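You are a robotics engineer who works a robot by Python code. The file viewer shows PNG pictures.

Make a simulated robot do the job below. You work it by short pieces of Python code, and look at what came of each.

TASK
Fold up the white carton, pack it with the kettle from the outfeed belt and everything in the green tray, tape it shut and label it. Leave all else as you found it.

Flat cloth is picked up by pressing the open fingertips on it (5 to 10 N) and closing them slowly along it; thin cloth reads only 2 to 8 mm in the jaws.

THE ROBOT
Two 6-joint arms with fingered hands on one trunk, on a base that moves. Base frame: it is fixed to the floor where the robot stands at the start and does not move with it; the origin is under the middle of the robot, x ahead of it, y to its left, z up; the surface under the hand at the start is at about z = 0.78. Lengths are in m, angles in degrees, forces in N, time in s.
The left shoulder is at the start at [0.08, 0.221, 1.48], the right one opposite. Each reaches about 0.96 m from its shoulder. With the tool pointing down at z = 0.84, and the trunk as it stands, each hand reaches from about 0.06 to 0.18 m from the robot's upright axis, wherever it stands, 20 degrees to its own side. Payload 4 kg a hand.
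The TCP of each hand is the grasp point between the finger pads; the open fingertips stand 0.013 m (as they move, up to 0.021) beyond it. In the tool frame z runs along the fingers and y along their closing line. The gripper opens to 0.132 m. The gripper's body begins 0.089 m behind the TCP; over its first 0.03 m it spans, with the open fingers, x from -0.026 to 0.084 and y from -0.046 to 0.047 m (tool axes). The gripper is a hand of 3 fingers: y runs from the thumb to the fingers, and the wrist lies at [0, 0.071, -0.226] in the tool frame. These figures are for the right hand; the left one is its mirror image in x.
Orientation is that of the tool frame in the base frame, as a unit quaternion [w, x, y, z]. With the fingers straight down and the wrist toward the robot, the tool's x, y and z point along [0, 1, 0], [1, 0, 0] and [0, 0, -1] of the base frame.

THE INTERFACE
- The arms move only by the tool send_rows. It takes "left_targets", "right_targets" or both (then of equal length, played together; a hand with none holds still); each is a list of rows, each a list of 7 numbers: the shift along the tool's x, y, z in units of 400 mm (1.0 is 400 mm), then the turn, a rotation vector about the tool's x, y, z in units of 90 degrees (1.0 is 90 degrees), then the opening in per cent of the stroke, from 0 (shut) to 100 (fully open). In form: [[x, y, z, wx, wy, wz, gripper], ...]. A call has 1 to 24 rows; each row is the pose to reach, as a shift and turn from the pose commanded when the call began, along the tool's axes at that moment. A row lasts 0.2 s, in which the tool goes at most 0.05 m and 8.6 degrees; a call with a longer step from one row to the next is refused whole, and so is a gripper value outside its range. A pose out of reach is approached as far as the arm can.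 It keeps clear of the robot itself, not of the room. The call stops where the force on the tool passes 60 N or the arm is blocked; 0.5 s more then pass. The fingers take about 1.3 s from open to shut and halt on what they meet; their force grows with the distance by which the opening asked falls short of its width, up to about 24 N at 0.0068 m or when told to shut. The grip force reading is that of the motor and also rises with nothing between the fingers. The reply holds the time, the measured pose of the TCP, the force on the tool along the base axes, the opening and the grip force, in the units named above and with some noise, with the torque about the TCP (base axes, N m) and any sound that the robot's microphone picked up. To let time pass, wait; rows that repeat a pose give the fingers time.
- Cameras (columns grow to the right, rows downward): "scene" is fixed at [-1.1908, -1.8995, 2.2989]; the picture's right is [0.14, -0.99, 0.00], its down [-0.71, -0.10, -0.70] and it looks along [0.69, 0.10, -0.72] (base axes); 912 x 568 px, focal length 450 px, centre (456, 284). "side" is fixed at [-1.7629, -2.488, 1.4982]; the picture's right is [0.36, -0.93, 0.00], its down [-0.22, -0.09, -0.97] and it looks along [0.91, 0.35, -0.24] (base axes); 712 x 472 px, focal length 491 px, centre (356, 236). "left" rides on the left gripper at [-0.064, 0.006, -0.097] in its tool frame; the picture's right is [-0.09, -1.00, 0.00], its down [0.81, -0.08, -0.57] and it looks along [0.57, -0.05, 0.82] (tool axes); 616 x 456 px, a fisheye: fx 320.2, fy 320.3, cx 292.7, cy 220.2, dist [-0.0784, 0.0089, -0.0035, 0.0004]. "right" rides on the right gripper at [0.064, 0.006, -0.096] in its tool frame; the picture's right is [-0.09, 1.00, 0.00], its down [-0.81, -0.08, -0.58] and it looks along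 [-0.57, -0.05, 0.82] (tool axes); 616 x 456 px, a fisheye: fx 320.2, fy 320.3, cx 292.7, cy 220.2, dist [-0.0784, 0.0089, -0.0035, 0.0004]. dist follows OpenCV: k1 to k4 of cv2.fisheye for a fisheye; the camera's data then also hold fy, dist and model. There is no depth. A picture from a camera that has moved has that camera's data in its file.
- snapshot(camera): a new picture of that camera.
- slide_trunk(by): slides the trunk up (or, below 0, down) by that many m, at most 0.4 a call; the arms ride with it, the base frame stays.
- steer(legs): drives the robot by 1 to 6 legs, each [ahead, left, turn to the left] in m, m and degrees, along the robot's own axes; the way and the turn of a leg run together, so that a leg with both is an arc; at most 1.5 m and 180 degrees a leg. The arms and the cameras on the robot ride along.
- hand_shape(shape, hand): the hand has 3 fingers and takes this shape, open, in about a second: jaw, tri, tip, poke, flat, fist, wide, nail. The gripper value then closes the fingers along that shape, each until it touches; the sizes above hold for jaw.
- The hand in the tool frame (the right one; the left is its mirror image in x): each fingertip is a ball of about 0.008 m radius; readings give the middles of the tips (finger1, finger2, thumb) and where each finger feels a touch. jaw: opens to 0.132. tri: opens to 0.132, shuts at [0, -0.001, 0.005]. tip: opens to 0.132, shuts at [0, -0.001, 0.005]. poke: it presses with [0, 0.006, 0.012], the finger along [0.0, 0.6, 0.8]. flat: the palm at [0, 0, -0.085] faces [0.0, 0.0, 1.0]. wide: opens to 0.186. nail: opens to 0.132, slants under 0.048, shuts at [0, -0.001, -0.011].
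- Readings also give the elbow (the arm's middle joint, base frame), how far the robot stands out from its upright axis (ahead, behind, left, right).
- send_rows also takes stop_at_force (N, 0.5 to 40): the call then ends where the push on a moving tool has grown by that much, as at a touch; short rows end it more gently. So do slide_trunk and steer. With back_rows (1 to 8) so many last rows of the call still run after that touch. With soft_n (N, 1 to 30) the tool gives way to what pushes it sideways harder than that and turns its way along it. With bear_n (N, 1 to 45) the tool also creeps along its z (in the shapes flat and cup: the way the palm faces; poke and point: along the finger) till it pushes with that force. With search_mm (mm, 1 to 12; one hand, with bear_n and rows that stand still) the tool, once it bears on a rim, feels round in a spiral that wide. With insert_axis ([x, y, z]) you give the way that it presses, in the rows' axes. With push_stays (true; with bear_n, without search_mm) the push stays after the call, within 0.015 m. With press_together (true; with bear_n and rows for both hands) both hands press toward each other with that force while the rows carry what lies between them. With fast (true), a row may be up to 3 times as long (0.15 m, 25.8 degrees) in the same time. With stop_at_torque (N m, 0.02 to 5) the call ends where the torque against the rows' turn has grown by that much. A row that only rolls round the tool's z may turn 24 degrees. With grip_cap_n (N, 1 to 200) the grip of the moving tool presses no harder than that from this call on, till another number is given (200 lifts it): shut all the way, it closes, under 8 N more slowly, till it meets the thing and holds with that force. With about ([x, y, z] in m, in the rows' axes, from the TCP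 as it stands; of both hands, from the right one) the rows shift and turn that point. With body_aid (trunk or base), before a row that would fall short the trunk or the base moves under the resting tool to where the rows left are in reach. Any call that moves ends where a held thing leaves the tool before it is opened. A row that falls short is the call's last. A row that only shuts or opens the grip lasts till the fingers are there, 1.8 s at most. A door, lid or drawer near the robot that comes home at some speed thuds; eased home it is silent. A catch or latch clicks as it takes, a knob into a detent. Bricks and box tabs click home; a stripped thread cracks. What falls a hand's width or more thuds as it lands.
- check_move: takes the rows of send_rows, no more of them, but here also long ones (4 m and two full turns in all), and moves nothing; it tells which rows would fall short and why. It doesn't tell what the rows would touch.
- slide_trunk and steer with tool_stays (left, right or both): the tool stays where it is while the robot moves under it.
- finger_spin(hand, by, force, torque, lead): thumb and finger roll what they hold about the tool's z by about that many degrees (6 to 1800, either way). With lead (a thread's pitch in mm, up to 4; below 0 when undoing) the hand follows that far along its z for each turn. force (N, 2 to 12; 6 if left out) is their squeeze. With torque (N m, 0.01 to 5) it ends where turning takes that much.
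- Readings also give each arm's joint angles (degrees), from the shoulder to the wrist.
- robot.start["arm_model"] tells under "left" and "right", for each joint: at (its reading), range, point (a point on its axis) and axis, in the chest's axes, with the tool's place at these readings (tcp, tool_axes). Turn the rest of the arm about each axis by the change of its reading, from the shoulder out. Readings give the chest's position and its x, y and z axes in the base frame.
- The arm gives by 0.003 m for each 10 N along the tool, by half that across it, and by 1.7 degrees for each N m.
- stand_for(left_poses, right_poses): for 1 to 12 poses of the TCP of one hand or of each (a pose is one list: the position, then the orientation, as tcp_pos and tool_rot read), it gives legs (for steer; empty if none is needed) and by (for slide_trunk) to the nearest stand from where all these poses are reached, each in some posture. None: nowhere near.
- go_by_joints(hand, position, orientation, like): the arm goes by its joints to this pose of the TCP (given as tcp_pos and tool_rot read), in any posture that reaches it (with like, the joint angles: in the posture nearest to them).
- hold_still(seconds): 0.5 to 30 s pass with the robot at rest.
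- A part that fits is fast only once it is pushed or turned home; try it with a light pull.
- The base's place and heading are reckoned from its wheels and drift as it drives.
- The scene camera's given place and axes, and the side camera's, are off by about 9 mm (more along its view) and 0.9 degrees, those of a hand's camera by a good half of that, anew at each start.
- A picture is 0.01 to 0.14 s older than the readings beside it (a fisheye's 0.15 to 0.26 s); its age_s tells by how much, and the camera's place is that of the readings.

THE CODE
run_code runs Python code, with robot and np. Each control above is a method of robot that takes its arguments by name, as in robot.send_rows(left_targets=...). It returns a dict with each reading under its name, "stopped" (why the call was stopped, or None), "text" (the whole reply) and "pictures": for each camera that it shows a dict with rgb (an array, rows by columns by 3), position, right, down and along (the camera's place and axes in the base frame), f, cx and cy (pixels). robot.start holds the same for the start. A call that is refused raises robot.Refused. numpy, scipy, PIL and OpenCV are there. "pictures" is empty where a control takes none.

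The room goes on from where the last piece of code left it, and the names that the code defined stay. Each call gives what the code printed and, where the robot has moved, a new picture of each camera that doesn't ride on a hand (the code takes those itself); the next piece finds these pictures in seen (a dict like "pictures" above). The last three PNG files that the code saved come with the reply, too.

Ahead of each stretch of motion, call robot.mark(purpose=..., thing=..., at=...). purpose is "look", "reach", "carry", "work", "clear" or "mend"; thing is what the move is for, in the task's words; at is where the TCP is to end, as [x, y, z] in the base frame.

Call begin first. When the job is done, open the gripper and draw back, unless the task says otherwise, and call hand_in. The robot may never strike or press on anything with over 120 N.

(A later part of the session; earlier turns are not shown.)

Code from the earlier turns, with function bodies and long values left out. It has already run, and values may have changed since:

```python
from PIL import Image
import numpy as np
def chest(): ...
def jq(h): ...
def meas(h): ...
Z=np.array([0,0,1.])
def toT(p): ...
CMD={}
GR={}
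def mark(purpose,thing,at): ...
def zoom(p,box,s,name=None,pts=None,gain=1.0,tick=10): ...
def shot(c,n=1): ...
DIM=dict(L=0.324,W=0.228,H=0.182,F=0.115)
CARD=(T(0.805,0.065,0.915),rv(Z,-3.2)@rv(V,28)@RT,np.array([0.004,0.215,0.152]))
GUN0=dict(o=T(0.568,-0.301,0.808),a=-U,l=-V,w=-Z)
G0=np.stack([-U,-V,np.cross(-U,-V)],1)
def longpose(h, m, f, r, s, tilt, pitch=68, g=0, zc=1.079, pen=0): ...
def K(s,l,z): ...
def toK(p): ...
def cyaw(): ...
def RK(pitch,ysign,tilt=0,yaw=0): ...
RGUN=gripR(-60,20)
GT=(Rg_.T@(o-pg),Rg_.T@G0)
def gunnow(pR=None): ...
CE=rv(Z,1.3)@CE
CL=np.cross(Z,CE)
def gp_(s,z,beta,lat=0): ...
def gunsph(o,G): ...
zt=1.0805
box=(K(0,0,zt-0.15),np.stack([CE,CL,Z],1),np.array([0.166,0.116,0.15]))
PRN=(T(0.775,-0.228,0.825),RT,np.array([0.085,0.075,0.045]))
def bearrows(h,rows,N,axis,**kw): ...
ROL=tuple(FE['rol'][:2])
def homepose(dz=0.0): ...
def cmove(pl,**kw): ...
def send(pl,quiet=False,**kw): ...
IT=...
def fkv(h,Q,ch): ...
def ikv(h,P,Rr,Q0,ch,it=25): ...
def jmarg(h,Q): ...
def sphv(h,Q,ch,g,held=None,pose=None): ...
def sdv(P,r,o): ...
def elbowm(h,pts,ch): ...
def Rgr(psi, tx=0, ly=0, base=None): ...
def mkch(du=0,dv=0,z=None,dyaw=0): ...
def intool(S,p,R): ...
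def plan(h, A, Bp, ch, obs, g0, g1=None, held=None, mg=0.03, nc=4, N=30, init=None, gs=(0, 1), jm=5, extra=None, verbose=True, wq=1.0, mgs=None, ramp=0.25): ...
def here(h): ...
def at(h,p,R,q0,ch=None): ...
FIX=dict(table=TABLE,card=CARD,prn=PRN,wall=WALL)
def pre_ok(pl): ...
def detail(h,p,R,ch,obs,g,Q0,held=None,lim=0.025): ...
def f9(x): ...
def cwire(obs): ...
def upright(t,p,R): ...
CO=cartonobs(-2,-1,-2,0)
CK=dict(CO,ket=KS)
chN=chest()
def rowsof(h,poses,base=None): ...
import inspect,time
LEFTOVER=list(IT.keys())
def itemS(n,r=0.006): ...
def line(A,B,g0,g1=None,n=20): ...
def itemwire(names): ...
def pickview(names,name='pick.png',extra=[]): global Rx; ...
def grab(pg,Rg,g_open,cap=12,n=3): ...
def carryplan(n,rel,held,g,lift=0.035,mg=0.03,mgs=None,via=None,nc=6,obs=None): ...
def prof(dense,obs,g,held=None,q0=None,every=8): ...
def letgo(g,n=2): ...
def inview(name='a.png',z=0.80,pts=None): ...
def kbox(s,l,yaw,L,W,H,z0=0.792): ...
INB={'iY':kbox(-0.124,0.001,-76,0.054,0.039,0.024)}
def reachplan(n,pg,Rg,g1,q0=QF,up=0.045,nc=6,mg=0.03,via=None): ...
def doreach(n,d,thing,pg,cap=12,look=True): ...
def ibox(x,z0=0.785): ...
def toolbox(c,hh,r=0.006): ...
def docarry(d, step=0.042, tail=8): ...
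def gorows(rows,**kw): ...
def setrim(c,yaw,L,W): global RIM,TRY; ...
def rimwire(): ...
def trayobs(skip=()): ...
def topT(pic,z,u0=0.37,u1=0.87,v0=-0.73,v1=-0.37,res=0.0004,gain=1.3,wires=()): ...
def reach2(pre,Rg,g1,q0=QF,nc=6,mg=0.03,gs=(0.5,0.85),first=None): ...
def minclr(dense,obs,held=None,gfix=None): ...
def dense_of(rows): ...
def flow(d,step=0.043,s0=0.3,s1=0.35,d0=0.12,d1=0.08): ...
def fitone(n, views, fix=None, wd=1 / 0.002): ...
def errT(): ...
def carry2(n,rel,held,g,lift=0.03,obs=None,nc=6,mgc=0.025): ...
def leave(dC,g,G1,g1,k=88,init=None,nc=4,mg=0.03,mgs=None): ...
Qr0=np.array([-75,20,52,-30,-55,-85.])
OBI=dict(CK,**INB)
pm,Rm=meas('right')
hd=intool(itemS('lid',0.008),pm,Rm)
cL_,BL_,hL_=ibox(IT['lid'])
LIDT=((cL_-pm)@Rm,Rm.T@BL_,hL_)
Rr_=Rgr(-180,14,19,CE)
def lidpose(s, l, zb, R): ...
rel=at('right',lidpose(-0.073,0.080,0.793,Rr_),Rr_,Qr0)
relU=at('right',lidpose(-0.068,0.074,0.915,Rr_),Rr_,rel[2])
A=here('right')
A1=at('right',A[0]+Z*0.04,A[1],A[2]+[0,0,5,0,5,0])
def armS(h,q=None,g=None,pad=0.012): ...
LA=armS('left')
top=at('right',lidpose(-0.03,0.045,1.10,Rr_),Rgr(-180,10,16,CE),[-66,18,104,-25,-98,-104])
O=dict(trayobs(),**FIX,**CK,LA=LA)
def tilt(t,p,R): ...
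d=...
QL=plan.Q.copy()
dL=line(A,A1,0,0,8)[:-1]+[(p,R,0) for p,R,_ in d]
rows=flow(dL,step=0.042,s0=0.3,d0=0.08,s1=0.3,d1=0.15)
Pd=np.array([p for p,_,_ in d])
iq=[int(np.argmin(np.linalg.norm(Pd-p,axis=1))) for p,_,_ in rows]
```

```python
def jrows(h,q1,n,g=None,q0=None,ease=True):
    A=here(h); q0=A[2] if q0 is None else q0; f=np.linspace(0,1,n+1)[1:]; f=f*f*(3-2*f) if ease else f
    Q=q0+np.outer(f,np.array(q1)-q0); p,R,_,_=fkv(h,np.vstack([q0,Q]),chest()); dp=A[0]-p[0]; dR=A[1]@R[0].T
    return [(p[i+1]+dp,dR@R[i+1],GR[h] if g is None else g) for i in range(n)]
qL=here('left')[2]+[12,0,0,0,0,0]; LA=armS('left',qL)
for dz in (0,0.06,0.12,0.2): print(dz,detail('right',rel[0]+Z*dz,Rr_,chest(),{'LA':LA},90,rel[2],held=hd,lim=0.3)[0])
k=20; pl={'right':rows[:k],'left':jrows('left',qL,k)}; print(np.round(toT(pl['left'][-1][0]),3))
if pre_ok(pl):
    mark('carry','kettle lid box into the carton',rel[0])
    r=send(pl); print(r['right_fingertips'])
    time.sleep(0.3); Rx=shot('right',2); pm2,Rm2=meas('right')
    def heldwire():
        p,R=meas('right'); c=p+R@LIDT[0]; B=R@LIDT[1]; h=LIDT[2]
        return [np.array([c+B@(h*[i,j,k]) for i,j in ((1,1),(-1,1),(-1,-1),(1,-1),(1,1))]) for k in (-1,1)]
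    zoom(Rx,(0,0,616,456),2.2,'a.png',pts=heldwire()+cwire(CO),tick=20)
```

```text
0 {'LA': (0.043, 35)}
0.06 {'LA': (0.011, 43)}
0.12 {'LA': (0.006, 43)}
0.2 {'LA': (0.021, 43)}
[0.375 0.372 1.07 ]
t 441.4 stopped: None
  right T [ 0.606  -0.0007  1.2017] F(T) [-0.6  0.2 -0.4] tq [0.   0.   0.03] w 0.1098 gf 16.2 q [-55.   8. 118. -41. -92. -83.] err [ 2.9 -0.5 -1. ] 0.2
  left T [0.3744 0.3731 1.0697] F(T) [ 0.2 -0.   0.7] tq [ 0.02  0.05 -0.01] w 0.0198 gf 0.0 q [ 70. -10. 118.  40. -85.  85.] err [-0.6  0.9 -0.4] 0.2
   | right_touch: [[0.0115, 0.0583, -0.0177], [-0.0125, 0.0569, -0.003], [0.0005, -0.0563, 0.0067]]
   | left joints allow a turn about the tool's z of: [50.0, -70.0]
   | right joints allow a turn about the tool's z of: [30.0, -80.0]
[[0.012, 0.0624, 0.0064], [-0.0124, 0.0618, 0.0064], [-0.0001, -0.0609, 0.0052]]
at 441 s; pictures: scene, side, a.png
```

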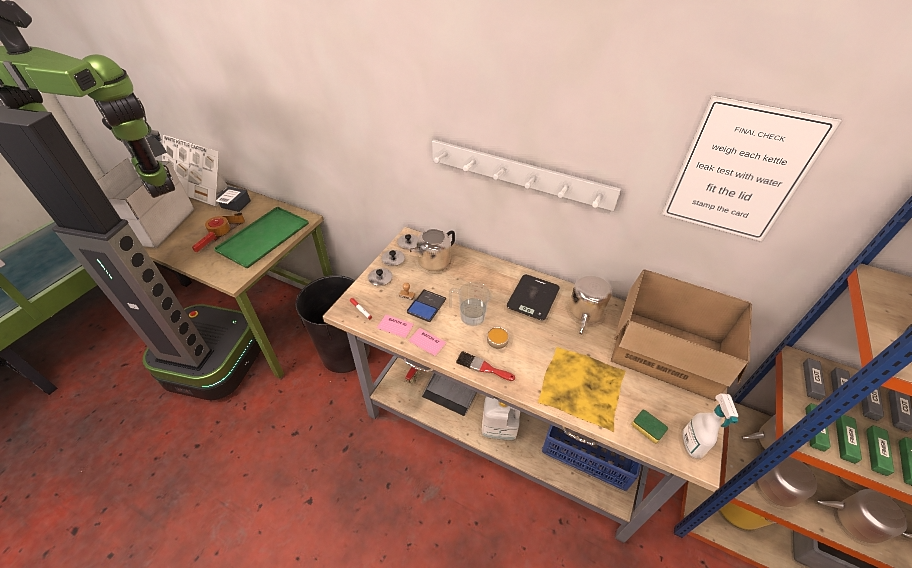

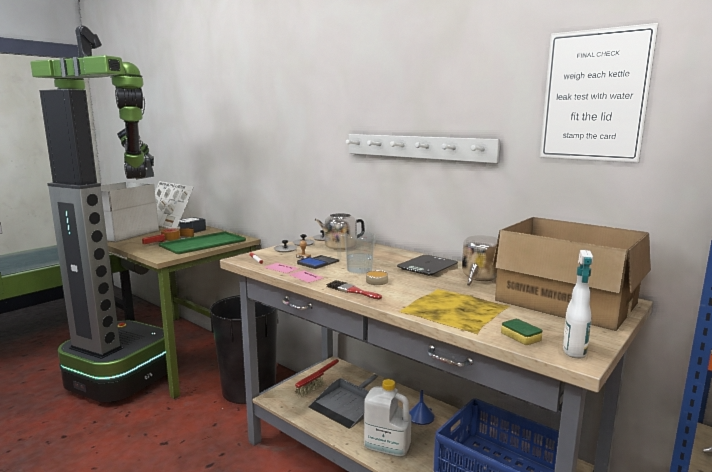

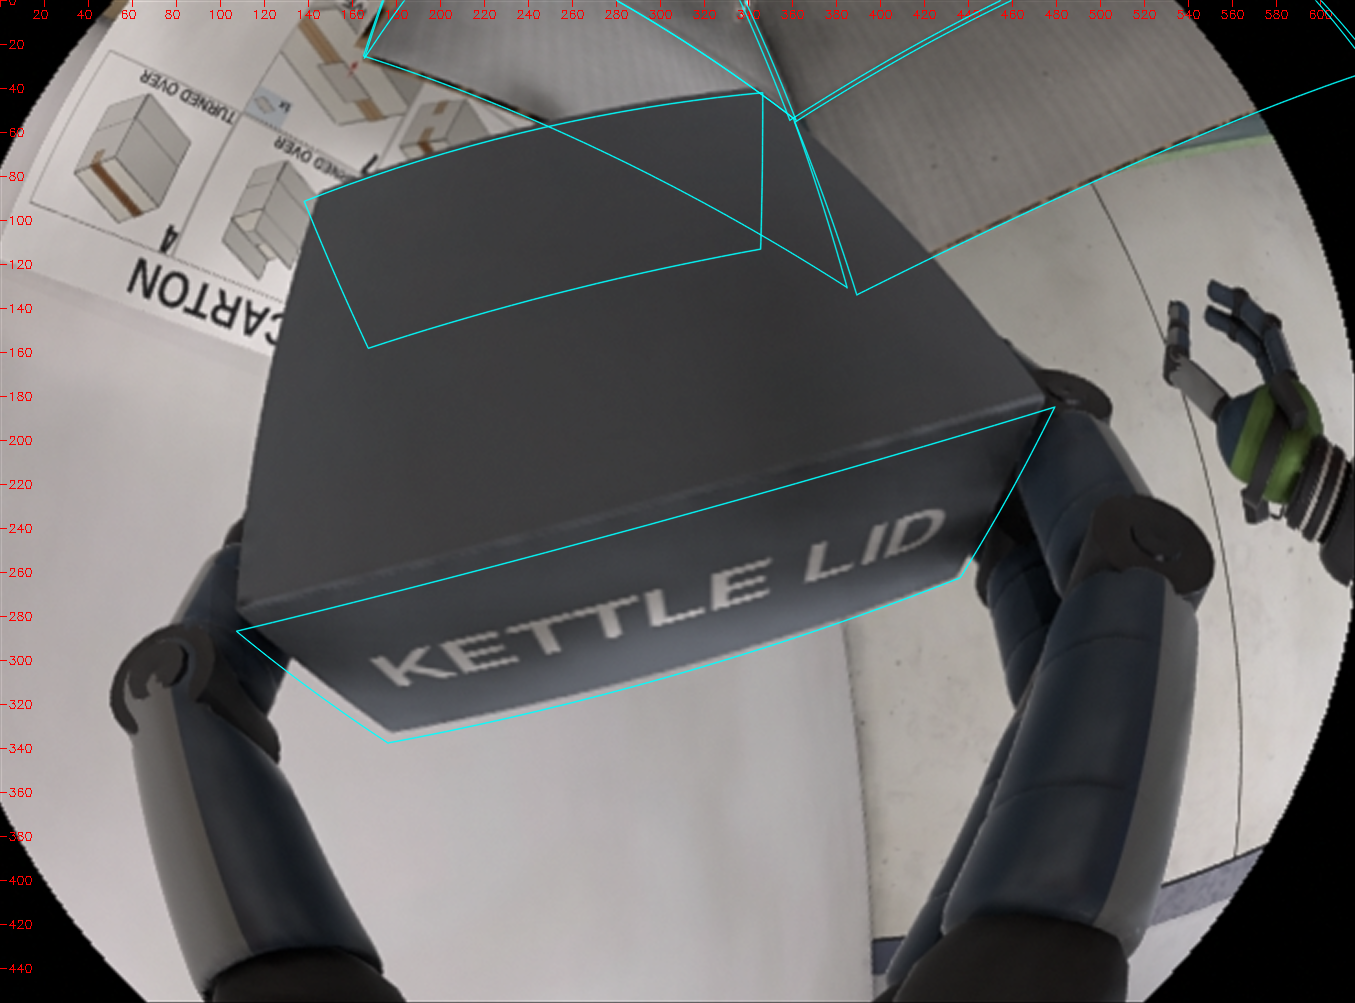

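```python
pl={'right':rows[k:]}
if pre_ok({'right':rows[k:]+[(rel[0]+Z*0.06,rel[1],0),(rel[0],rel[1],0)]}):
    r=send(pl); print(r['right_fingertips'])
    time.sleep(0.3); Rx=shot('right',2)
    zoom(Rx,(0,0,616,456),2.4,'a.png',pts=heldwire()+cwire(CO)+cwire(INB),tick=20,gain=1.8)
```

```text
t 443.8 stopped: None
  right T [0.3849 0.0896 0.9966] F(T) [-0.7 -0.1 -1. ] tq [-0.01 -0.01  0.03] w 0.1105 gf 16.1 q [ -71.   13.   83.  -20.  -72. -101.] err [ 1.2 -1.1 -0.7] 0.4
   | right_touch: [[0.0117, 0.0582, -0.0175], [-0.0121, 0.0574, -0.0042], [0.0, -0.0564, 0.0059]]
   | right joints allow a turn about the tool's z of: [100.0, -50.0]
[[0.0121, 0.0603, 0.0056], [-0.0124, 0.0618, 0.0064], [-0.0001, -0.0609, 0.0052]]
at 444 s; pictures: scene, side, a.png
```

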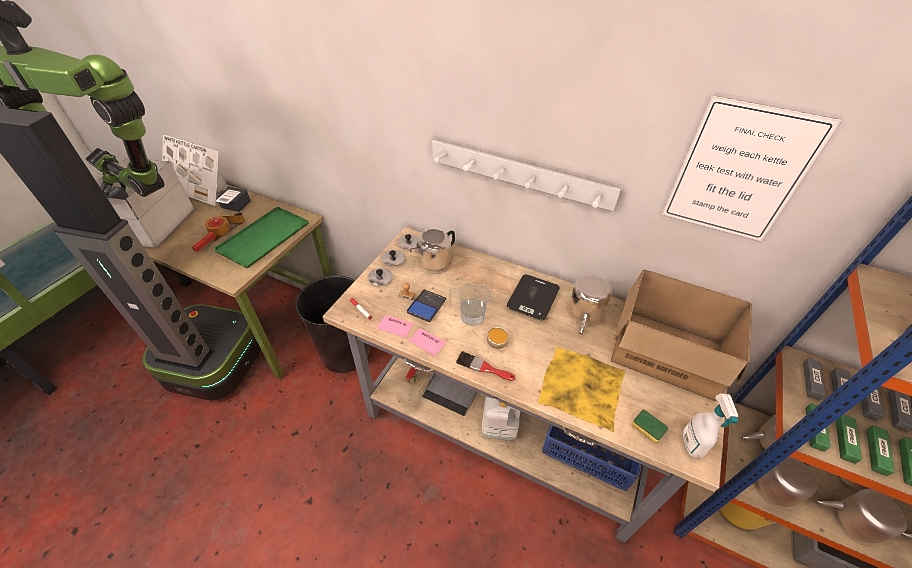

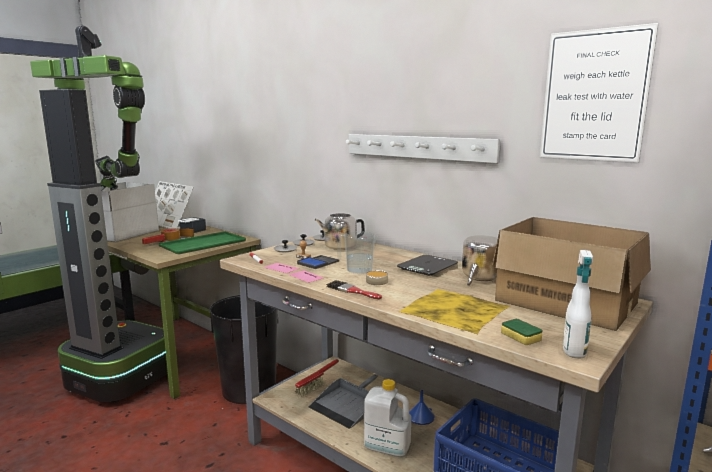

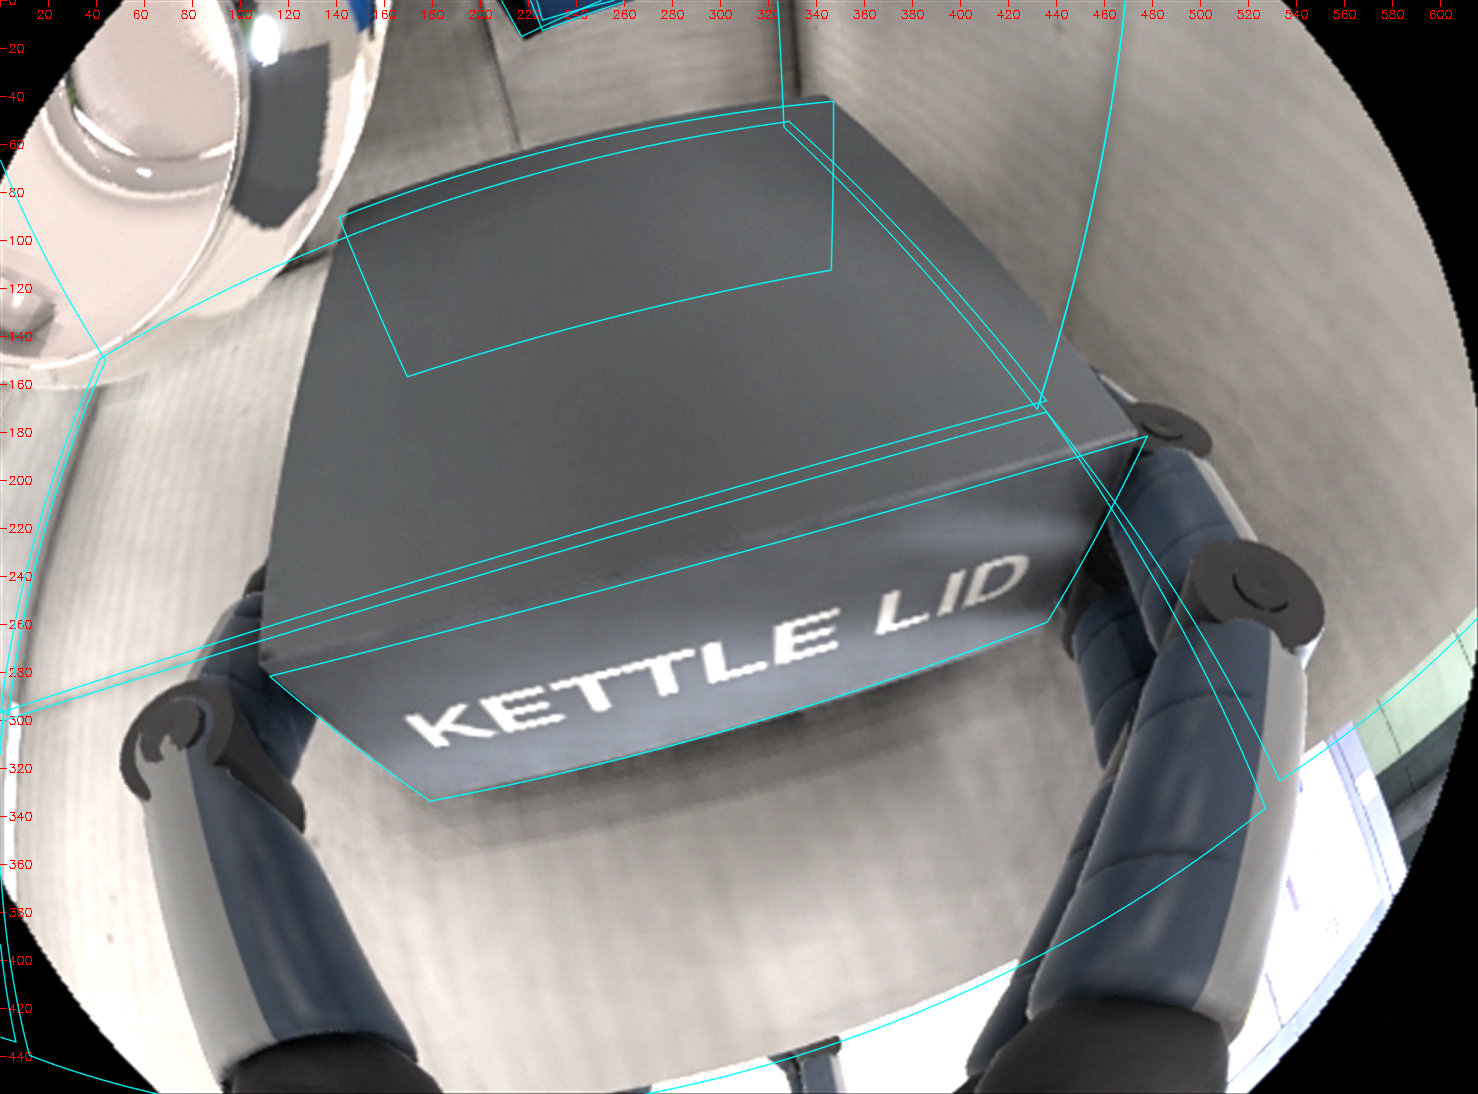

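```python
p0=CMD['right'][0]; pf=rel[0]-CL*0.001
rows=[(p0+(pf-p0)*np.array([min(1,f*3),min(1,f*3),f]),Rr_,0) for f in (0.12,0.32,0.55,0.72,0.80)]
r=send({'right':rows})
if not r['bad'] and np.linalg.norm(r['right_force'])<4:
    r=send({'right':[(pf+Z*z,Rr_,0) for z in (0.014,0.004,-0.004)]},stop_at_force=3)
    print(np.round(toK(meas('right')[0]),4),r['stopped'])
time.sleep(0.3); Rx=shot('right',2)
zoom(Rx,(0,0,616,456),2.2,'a.png',pts=heldwire(),tick=20,gain=1.8)
```

```text
t 445.2 stopped: None
  right T [0.378  0.0929 0.9004] F(T) [ 1.2  0.3 -0.6] tq [-0.01  0.02 -0.03] w 0.1105 gf 16.6 q [-72.  16.  62. -23. -56. -93.] err [ 0.3 -1.5  0.7] 0.3
   | right_touch: [[0.0118, 0.0577, -0.0185], [-0.0121, 0.0568, -0.0036], [0.0002, -0.0558, 0.006]]
   | right joints allow a turn about the tool's z of: [90.0, -50.0]
t 446.8 stopped: None
  right T [0.3778 0.0933 0.8732] F(T) [-0.5  0.3  0.4] tq [-0.02 -0.03  0.01] w 0.1105 gf 16.4 q [-72.  18.  54. -25. -51. -90.] err [ 0.1 -1.1  1.9] 0.3
   | right_touch: [[0.0122, 0.0577, -0.0177], [-0.0119, 0.0574, -0.0039], [-0.0003, -0.0558, 0.0052]]
   | right joints allow a turn about the tool's z of: [60.0, -40.0]
[-0.0739  0.0766  0.8732] None
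at 447 s; pictures: scene, side, a.png
```

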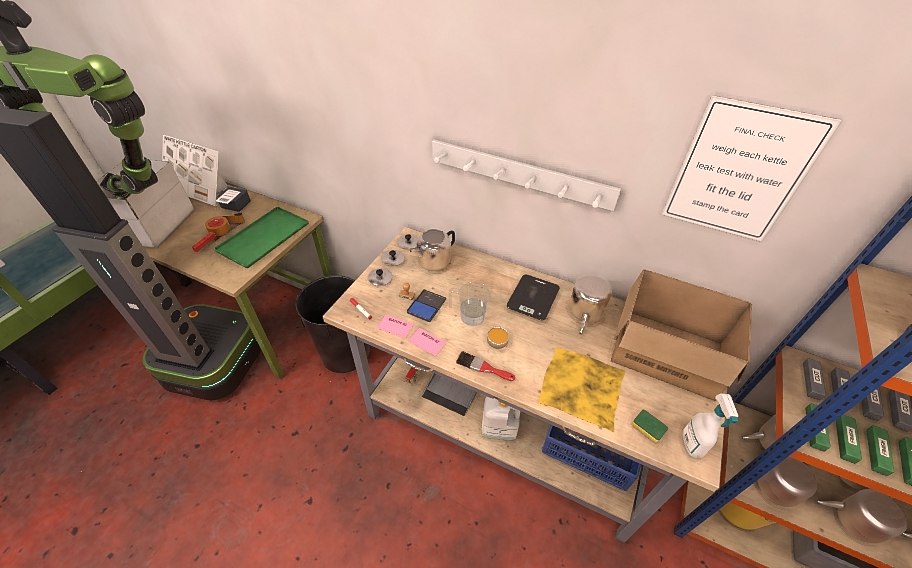

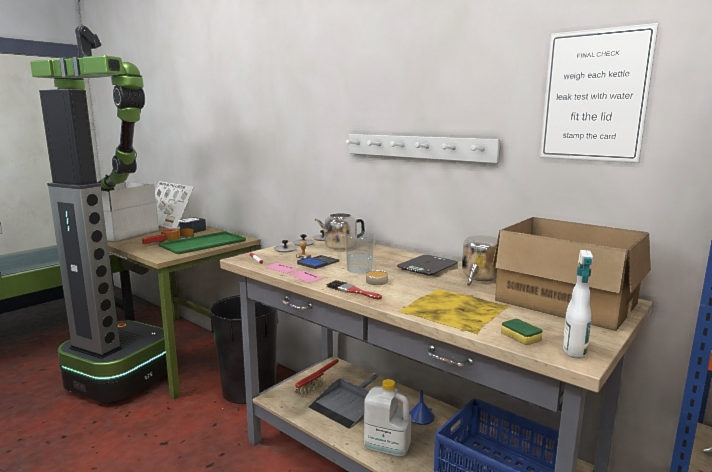

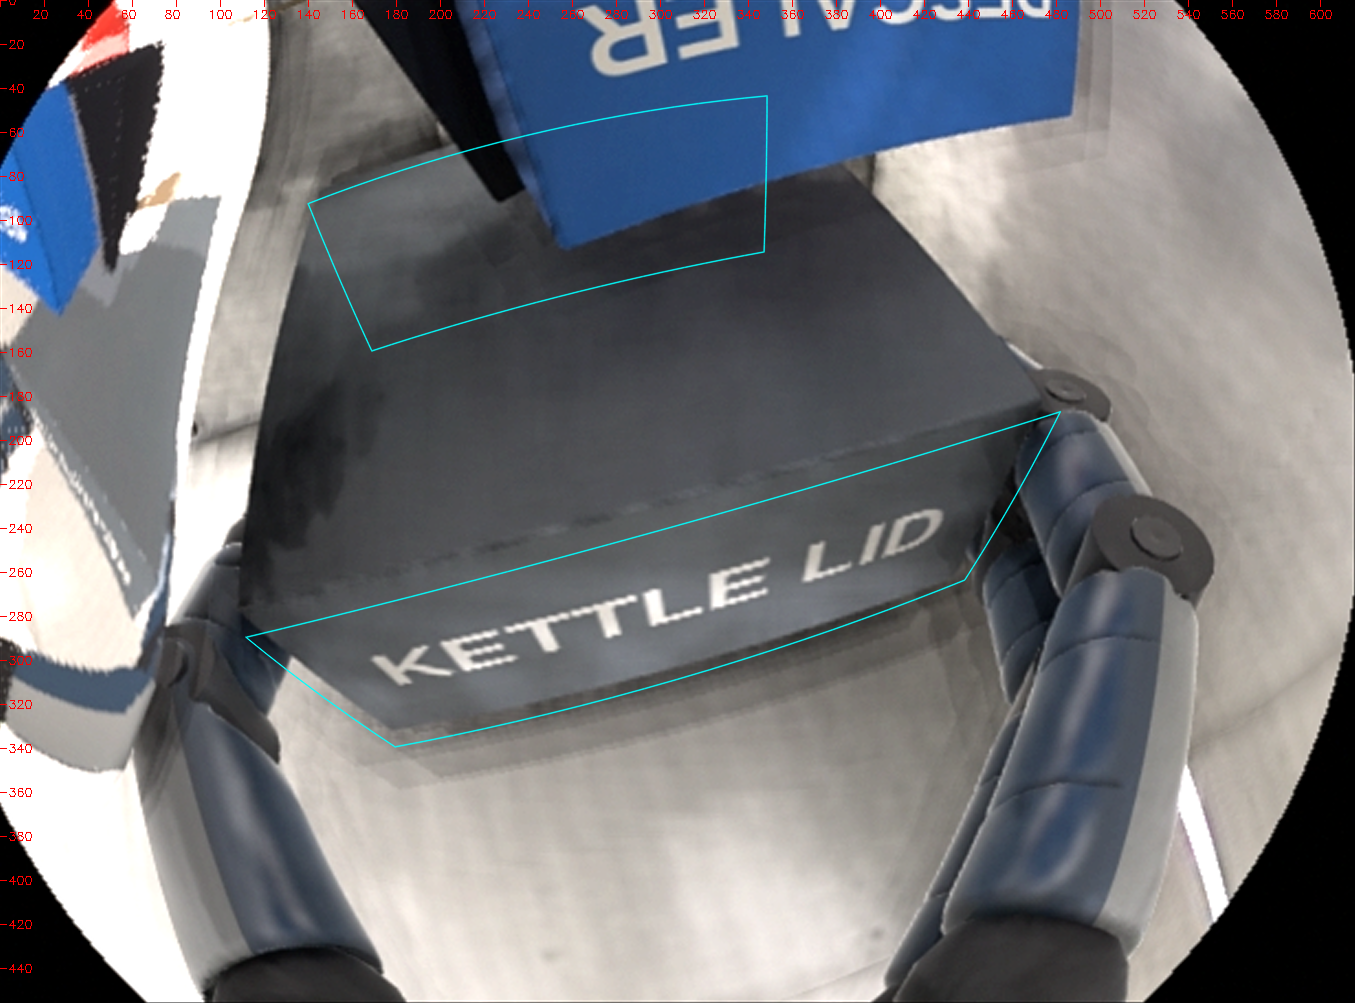

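```python
r=letgo(97,1); time.sleep(0.3); Rx=shot('right',2); Lx=shot('left',2)
Image.fromarray(np.hstack([zoom(Lx,(0,0,616,456),1.5,tick=50),zoom(Rx,(0,0,616,456),1.5,tick=50,gain=1.6,pts=heldwire())])).save('a.png')
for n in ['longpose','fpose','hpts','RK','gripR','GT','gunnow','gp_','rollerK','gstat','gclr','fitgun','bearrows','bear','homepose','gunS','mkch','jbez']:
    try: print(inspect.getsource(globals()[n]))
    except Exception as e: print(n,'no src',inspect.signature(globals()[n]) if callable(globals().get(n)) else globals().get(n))
```

```text
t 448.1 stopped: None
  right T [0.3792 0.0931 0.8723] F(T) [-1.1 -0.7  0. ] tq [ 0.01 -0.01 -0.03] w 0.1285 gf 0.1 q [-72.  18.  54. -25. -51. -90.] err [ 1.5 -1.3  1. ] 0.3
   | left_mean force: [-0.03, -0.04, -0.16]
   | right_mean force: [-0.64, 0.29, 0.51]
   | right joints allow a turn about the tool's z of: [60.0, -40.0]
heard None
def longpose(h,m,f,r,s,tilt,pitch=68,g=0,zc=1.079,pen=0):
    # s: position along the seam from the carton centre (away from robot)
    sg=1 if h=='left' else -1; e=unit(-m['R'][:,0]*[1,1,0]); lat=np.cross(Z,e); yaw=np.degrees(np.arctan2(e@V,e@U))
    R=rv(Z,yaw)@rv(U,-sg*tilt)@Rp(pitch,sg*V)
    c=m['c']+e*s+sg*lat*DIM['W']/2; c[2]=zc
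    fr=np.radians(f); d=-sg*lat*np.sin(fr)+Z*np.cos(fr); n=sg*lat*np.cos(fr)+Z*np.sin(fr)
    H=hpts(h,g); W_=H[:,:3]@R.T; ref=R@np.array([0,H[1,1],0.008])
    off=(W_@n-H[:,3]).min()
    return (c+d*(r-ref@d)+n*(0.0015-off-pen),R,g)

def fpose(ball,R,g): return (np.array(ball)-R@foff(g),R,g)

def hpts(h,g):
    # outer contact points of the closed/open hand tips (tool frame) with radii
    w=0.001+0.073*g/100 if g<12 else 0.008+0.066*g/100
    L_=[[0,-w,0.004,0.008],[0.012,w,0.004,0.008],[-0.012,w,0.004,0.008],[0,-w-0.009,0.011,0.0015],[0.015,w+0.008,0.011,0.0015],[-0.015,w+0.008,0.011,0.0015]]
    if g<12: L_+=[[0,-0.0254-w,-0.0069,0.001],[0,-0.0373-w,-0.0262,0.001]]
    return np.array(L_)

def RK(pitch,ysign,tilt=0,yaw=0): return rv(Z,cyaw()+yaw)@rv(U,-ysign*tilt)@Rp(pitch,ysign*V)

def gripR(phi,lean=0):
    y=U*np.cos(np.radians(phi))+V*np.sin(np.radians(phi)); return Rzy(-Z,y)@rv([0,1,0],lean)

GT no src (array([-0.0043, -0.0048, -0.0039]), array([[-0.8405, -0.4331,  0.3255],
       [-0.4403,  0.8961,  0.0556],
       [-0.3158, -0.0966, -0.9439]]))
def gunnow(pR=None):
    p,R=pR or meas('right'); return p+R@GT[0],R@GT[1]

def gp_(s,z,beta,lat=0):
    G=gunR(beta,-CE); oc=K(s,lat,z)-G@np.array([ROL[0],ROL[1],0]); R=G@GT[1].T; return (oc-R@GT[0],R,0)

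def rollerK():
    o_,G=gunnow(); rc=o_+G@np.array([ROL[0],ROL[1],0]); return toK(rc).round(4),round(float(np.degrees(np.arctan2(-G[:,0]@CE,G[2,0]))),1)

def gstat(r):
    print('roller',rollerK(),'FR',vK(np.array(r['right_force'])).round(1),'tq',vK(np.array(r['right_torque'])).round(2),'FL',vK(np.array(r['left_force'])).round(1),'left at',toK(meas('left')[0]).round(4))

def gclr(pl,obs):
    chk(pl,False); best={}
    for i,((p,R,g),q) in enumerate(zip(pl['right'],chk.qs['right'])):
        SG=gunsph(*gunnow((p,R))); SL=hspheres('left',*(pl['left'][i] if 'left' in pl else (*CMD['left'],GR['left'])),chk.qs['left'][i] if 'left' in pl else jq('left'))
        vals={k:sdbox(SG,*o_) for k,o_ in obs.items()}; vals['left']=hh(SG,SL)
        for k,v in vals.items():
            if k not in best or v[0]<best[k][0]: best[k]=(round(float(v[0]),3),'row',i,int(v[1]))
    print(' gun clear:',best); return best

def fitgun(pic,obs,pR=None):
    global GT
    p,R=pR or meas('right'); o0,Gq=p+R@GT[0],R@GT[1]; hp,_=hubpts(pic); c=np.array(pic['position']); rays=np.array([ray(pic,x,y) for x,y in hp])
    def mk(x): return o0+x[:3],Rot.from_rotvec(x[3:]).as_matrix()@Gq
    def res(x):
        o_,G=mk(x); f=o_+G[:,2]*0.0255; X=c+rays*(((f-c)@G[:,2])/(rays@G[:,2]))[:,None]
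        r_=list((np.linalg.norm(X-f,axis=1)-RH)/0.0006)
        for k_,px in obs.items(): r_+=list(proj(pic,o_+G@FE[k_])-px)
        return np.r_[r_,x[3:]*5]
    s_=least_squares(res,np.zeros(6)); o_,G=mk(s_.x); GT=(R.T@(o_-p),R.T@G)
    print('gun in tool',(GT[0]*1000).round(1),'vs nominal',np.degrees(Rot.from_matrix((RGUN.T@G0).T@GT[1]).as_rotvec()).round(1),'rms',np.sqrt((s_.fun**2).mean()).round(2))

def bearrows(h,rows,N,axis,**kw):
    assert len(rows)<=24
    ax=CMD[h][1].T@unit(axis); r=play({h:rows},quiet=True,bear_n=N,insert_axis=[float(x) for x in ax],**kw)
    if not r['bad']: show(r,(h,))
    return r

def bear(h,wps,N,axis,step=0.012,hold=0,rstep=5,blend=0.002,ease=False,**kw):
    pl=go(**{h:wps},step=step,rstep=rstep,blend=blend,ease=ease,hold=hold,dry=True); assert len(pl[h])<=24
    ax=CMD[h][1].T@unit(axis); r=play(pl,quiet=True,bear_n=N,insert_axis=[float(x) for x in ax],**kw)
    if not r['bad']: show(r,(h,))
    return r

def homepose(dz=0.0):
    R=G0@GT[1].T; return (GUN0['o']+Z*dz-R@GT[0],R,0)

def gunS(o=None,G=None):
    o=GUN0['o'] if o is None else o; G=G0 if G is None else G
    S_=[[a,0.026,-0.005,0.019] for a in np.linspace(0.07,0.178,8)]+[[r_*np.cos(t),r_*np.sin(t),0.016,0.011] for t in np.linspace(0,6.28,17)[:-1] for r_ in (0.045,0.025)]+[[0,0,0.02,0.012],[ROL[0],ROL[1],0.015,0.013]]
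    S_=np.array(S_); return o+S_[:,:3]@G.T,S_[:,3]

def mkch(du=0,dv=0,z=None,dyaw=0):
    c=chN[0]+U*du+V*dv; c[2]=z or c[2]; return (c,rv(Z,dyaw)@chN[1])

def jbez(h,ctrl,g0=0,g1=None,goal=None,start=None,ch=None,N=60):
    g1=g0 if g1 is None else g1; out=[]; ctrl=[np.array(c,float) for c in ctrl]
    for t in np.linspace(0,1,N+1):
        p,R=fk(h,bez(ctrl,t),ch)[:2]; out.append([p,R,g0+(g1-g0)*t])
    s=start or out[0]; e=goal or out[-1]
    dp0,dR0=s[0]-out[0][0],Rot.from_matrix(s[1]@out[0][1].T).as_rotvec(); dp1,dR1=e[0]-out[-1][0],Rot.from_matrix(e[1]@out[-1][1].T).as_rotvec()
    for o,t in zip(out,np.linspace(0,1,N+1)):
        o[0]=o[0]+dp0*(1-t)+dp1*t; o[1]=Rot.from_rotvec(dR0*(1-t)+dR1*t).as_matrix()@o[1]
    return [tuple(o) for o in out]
at 448 s; pictures: scene, side, a.png
```

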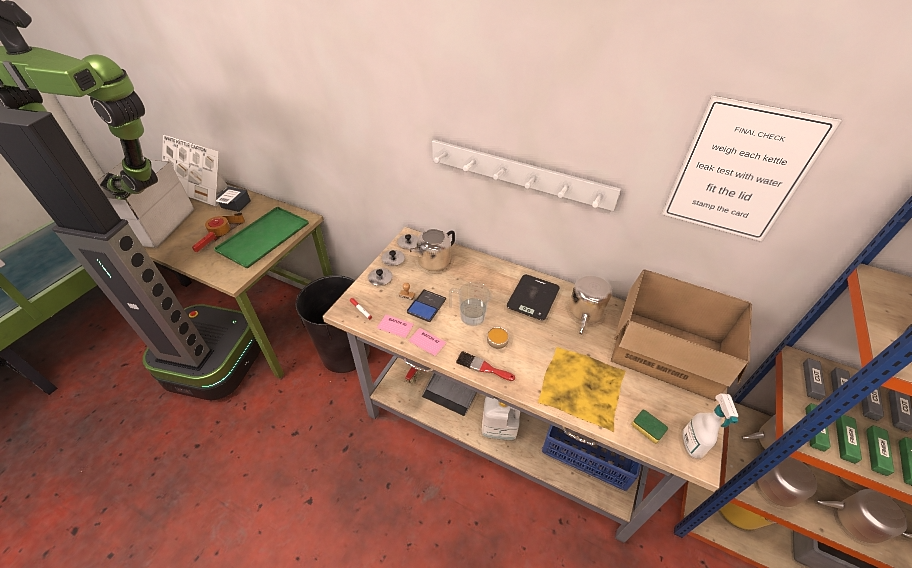

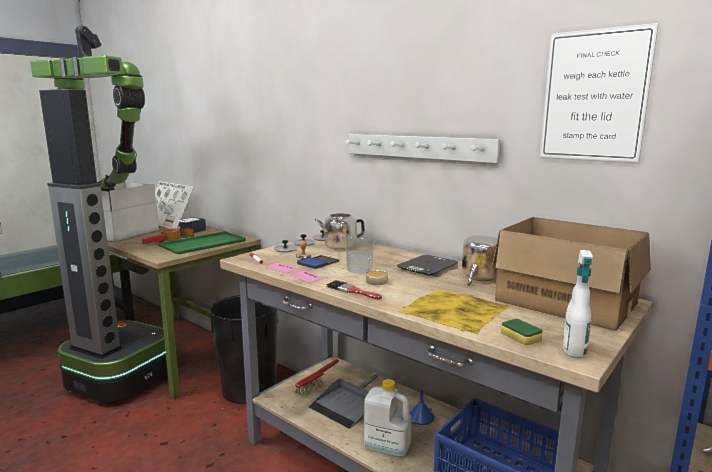

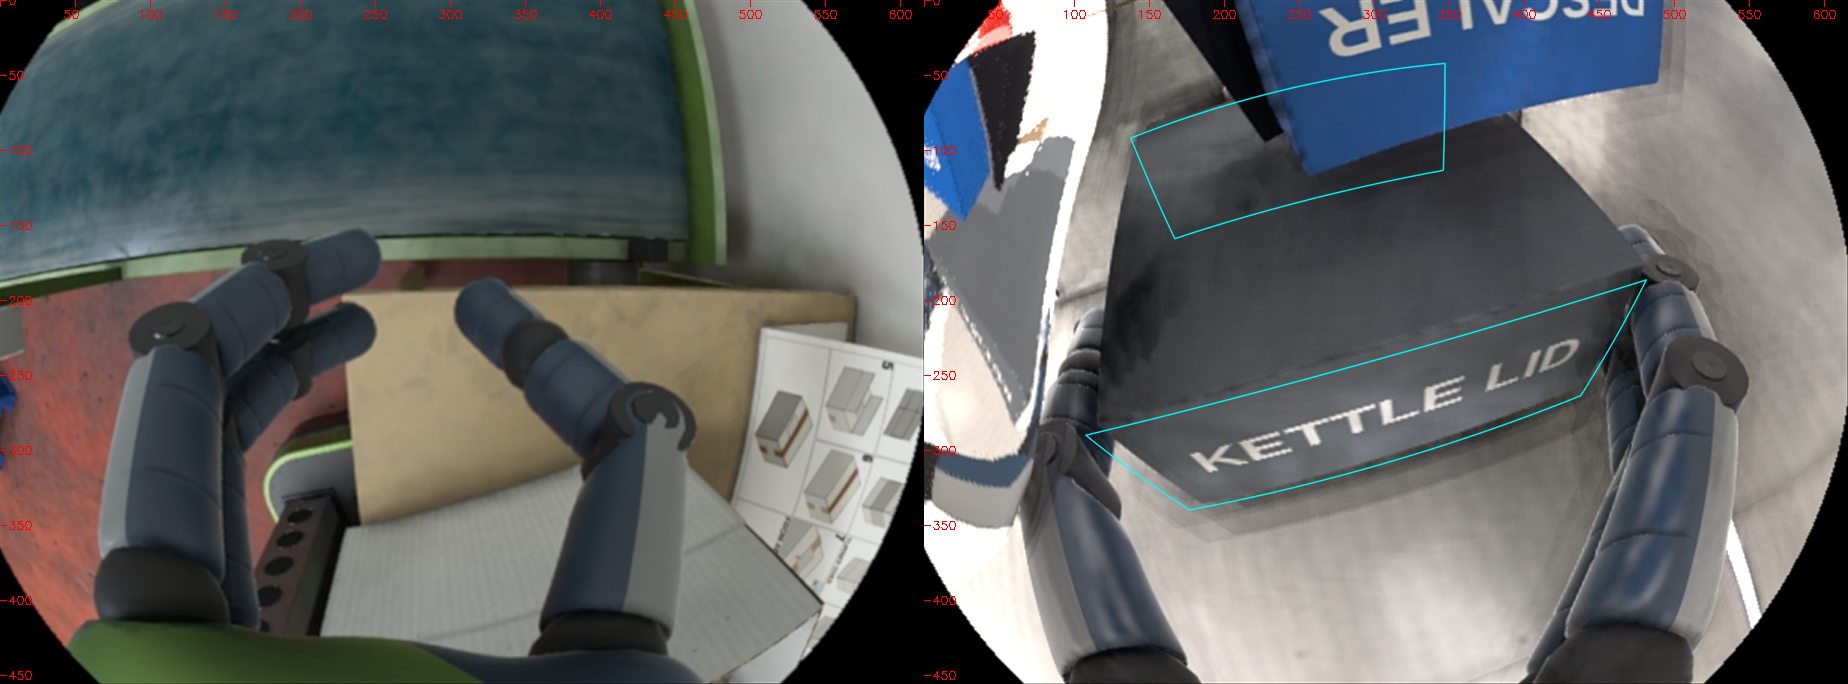

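```python
import linecache
fn=longpose.__code__.co_filename; print(fn,gp_.__code__.co_filename,homepose.__code__.co_filename,bearrows.__code__.co_filename,plan.__code__.co_filename,heldwire.__code__.co_filename)
print(box, zt, DIM, ROL, chN, cyaw())
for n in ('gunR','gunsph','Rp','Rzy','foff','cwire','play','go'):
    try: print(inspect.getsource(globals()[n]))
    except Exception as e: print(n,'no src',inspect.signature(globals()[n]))
```

```text
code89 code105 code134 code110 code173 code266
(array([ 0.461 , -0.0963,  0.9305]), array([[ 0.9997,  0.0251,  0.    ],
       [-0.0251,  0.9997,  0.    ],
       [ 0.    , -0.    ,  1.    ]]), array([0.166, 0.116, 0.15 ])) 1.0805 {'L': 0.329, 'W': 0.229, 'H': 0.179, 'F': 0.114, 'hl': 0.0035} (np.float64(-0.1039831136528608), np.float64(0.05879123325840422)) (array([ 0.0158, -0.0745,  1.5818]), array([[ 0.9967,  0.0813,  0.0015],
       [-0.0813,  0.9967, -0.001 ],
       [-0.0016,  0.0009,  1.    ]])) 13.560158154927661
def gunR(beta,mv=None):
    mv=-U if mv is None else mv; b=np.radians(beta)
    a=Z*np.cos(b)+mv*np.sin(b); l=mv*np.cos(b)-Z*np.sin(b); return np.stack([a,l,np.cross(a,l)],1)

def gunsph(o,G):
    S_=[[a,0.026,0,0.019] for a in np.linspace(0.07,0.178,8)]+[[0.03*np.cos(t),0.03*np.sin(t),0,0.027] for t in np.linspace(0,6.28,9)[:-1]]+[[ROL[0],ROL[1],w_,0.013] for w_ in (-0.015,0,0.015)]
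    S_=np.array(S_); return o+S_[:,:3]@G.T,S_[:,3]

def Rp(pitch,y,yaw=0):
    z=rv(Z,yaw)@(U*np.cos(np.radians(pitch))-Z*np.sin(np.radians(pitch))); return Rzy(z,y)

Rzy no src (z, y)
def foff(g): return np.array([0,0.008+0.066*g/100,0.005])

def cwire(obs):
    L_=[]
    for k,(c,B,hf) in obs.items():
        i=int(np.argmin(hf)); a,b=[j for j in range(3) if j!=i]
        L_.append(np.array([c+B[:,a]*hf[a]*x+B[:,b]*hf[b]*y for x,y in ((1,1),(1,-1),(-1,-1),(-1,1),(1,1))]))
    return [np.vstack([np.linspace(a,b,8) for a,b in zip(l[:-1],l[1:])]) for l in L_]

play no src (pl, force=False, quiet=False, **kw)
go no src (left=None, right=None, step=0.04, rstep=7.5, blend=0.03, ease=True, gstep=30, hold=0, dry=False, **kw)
at 448 s; pictures: none, as the robot has not moved
```

```python
import re
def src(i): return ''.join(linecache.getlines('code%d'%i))
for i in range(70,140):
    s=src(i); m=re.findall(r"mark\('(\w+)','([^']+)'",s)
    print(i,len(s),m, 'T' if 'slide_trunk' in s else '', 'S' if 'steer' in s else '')
```

```text
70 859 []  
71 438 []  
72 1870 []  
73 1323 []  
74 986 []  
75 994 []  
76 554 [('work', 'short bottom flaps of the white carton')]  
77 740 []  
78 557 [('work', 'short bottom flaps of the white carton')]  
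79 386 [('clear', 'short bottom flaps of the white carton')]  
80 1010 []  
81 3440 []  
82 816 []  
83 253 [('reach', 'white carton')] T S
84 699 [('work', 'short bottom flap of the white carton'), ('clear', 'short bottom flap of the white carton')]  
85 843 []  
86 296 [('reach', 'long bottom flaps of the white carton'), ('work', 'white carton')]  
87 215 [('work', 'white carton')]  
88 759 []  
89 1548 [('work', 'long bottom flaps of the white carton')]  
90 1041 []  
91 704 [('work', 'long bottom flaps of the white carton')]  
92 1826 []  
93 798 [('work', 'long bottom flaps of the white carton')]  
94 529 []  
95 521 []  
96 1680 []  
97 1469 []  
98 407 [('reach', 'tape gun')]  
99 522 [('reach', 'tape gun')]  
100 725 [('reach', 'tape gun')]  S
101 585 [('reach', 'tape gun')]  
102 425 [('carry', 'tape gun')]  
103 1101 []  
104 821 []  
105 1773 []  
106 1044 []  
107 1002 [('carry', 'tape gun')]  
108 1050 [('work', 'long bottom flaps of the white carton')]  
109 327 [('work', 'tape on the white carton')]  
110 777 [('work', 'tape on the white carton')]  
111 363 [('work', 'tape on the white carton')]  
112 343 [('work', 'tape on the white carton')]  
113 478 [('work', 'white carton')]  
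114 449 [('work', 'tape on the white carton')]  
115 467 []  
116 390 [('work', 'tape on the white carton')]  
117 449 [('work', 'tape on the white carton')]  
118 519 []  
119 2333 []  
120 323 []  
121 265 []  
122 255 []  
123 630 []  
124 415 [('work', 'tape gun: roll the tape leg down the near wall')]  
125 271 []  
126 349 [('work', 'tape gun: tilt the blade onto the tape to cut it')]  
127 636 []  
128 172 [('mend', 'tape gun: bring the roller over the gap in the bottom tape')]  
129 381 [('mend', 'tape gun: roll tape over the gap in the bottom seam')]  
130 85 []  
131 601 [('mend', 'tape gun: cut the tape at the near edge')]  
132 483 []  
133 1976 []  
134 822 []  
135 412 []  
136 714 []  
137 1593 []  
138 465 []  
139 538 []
at 448 s; pictures: none, as the robot has not moved
```

```python
print('CARD',toT(CARD[0]).round(3),np.round([toT(v) for v in CARD[1].T],2).tolist(),CARD[2],'PRN',toT(PRN[0]).round(3),PRN[2])
ZT=0.9685
GTn=(np.zeros(3),RGUN.T@G0); GT_last=GT; GT=GTn
BOXC=(K(0,0,(0.78+ZT)/2),np.stack([CE,CL,Z],1),np.array([0.166,0.116,(ZT-0.78)/2]))
def tapekeys():
    return [gp_(*x) for x in ((0.205,ZT+0.03,-2),(0.19,ZT-0.055,-3),(0.178,ZT,0),(0.166,ZT+0.012,3),(0.10,ZT+0.012,10),(0.03,ZT+0.012,14),(-0.03,ZT+0.012,24),(-0.09,ZT+0.012,42),(-0.15,ZT+0.012,60),(-0.178,ZT,63),(-0.178,ZT-0.06,63),(-0.18,ZT-0.06,49),(-0.18,ZT-0.06,35),(-0.205,ZT-0.05,33))]
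def seqv(h,poses,q0,ch):
    q=np.array(q0,float); Q=[]; E=[]
    for x in poses:
        Qi,e=ikv(h,np.array(x[0])[None],x[1][None],q,ch,it=16); q=Qi[0]; Q.append(q); E.append(e[0])
    return np.array(Q),np.array(E)
tp=tapekeys()
for p,R,_ in tp[:4]:
    SG=gunsph(*gunnow((p,R))); print('gun-card',sdv(SG[0][None],SG[1],CARD).min().round(3),'top',toK(p).round(3))
LH=[(K(-0.058,0,ZT+0.012),RK(66,1,-4)),(K(-0.04,0.086,ZT+0.012),RK(66,1,28))]
for du,dv in ((0,0),(-0.02,0),(0.02,0),(0,-0.04),(0,0.03)):
  for z in (1.582,1.52,1.455,1.41):
    ch=mkch(du,dv,z); Q,E=seqv('right',tp,[-5,40,50,100,-50,140],ch); _,_,pts,_=fkv('right',Q,ch)
    Qg,Eg=seqv('right',[(GUN0['o'],RGUN),(GUN0['o']+Z*0.08,RGUN)],[27,4,76,39,-94,40],ch); _,_,pg_,_=fkv('right',Qg,ch)
    Ql,El=seqv('left',LH,[0,-10,125,40,-80,100],ch); _,_,pl_,_=fkv('left',Ql,ch)
    print(du,dv,z,'tape',E.max().round(3),jmarg('right',Q).min(0).round(),elbowm('right',pts,ch).min().round(3),'| gun',Eg.max().round(3),jmarg('right',Qg).min().round(),elbowm('right',pg_,ch).min().round(3),'| left',El.max().round(3),jmarg('left',Ql).min().round(),elbowm('left',pl_,ch).min().round(3))
```

```text
CARD [0.805 0.065 0.915] [[0.88, -0.05, -0.47], [0.06, 1.0, 0.0], [0.47, -0.03, 0.88]] [0.004 0.215 0.152] PRN [ 0.775 -0.228  0.825] [0.085 0.075 0.045]
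gun-card 0.098 top [ 0.267 -0.     1.1  ]
gun-card 0.069 top [0.254 0.    1.014]
gun-card 0.111 top [0.237 0.    1.072]
gun-card 0.132 top [ 0.219 -0.     1.087]
0 0 1.582 tape 0.145 [93. 32. -3. 23.  8. 59.] 0.052 | gun 0.0 11.0 0.118 | left 0.0 33.0 0.026
0 0 1.52 tape 0.03 [93. 26. -3. 25. 16. 39.] 0.045 | gun 0.0 8.0 0.105 | left 0.0 22.0 0.024
0 0 1.455 tape 0.0 [93. 21. 21. 25. 23. 22.] 0.046 | gun 0.0 0.0 0.102 | left 0.0 13.0 0.024
0 0 1.41 tape 0.0 [93. 18. 17. 26. 28. 12.] 0.049 | gun 0.0 -5.0 0.102 | left 0.0 7.0 0.025
-0.02 0 1.582 tape 0.216 [99. 34. -3. 27.  7. 62.] 0.049 | gun 0.0 3.0 0.137 | left 0.0 35.0 0.031
-0.02 0 1.52 tape 0.111 [99. 28. -3. 28. 14. 43.] 0.05 | gun 0.0 10.0 0.122 | left 0.0 25.0 0.03
-0.02 0 1.455 tape 0.0 [99. 24. 13. 28. 21. 25.] 0.051 | gun 0.0 1.0 0.119 | left 0.0 16.0 0.03
-0.02 0 1.41 tape 0.0 [99. 21. 19. 28. 26. 15.] 0.05 | gun 0.0 -4.0 0.119 | left 0.0 10.0 0.031
0.02 0 1.582 tape 0.063 [83. 30. -3. 16. 11. 53.] 0.046 | gun 0.0 16.0 0.1 | left 0.0 30.0 0.019
0.02 0 1.52 tape 0.0 [83. 24.  7. 18. 20. 35.] 0.047 | gun 0.0 7.0 0.087 | left 0.0 20.0 0.016
0.02 0 1.455 tape 0.0 [83. 19. 24. 20. 27. 19.] 0.048 | gun 0.0 -1.0 0.085 | left 0.0 11.0 0.016
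0.02 0 1.41 tape 0.0 [83. 16. 16. 21. 32.  9.] 0.047 | gun 0.0 -6.0 0.085 | left 0.0 5.0 0.017
0 -0.04 1.582 tape 0.185 [69. 35. -3.  4. 18. 64.] 0.057 | gun 0.0 14.0 0.111 | left 0.0 31.0 0.016
0 -0.04 1.52 tape 0.104 [69. 29. -3.  6. 28. 43.] 0.057 | gun 0.0 12.0 0.097 | left 0.0 21.0 0.012
0 -0.04 1.455 tape 0.0 [69. 24. 16.  9. 37. 24.] 0.056 | gun 0.0 4.0 0.095 | left 0.0 11.0 0.013
0 -0.04 1.41 tape 0.0 [69. 22. 19. 12. 43. 13.] 0.061 | gun 0.0 -1.0 0.095 | left 0.0 6.0 0.015
0 0.03 1.582 tape 0.123 [94. 32. -3. 34. -5. 55.] 0.006 | gun 0.0 7.0 0.125 | left 0.0 34.0 0.039
0 0.03 1.52 tape 0.0 [94. 25. -1. 34.  0. 37.] -0.003 | gun 0.0 6.0 0.111 | left 0.0 24.0 0.038
0 0.03 1.455 tape 0.0 [94. 20. 23. 33.  6. 21.] -0.009 | gun 0.0 -2.0 0.108 | left 0.0 15.0 0.038
0 0.03 1.41 tape 0.0 [94. 17. 17. 33. 10. 11.] -0.012 | gun 0.0 -7.0 0.109 | left 0.0 9.0 0.038
at 448 s; pictures: none, as the robot has not moved
```

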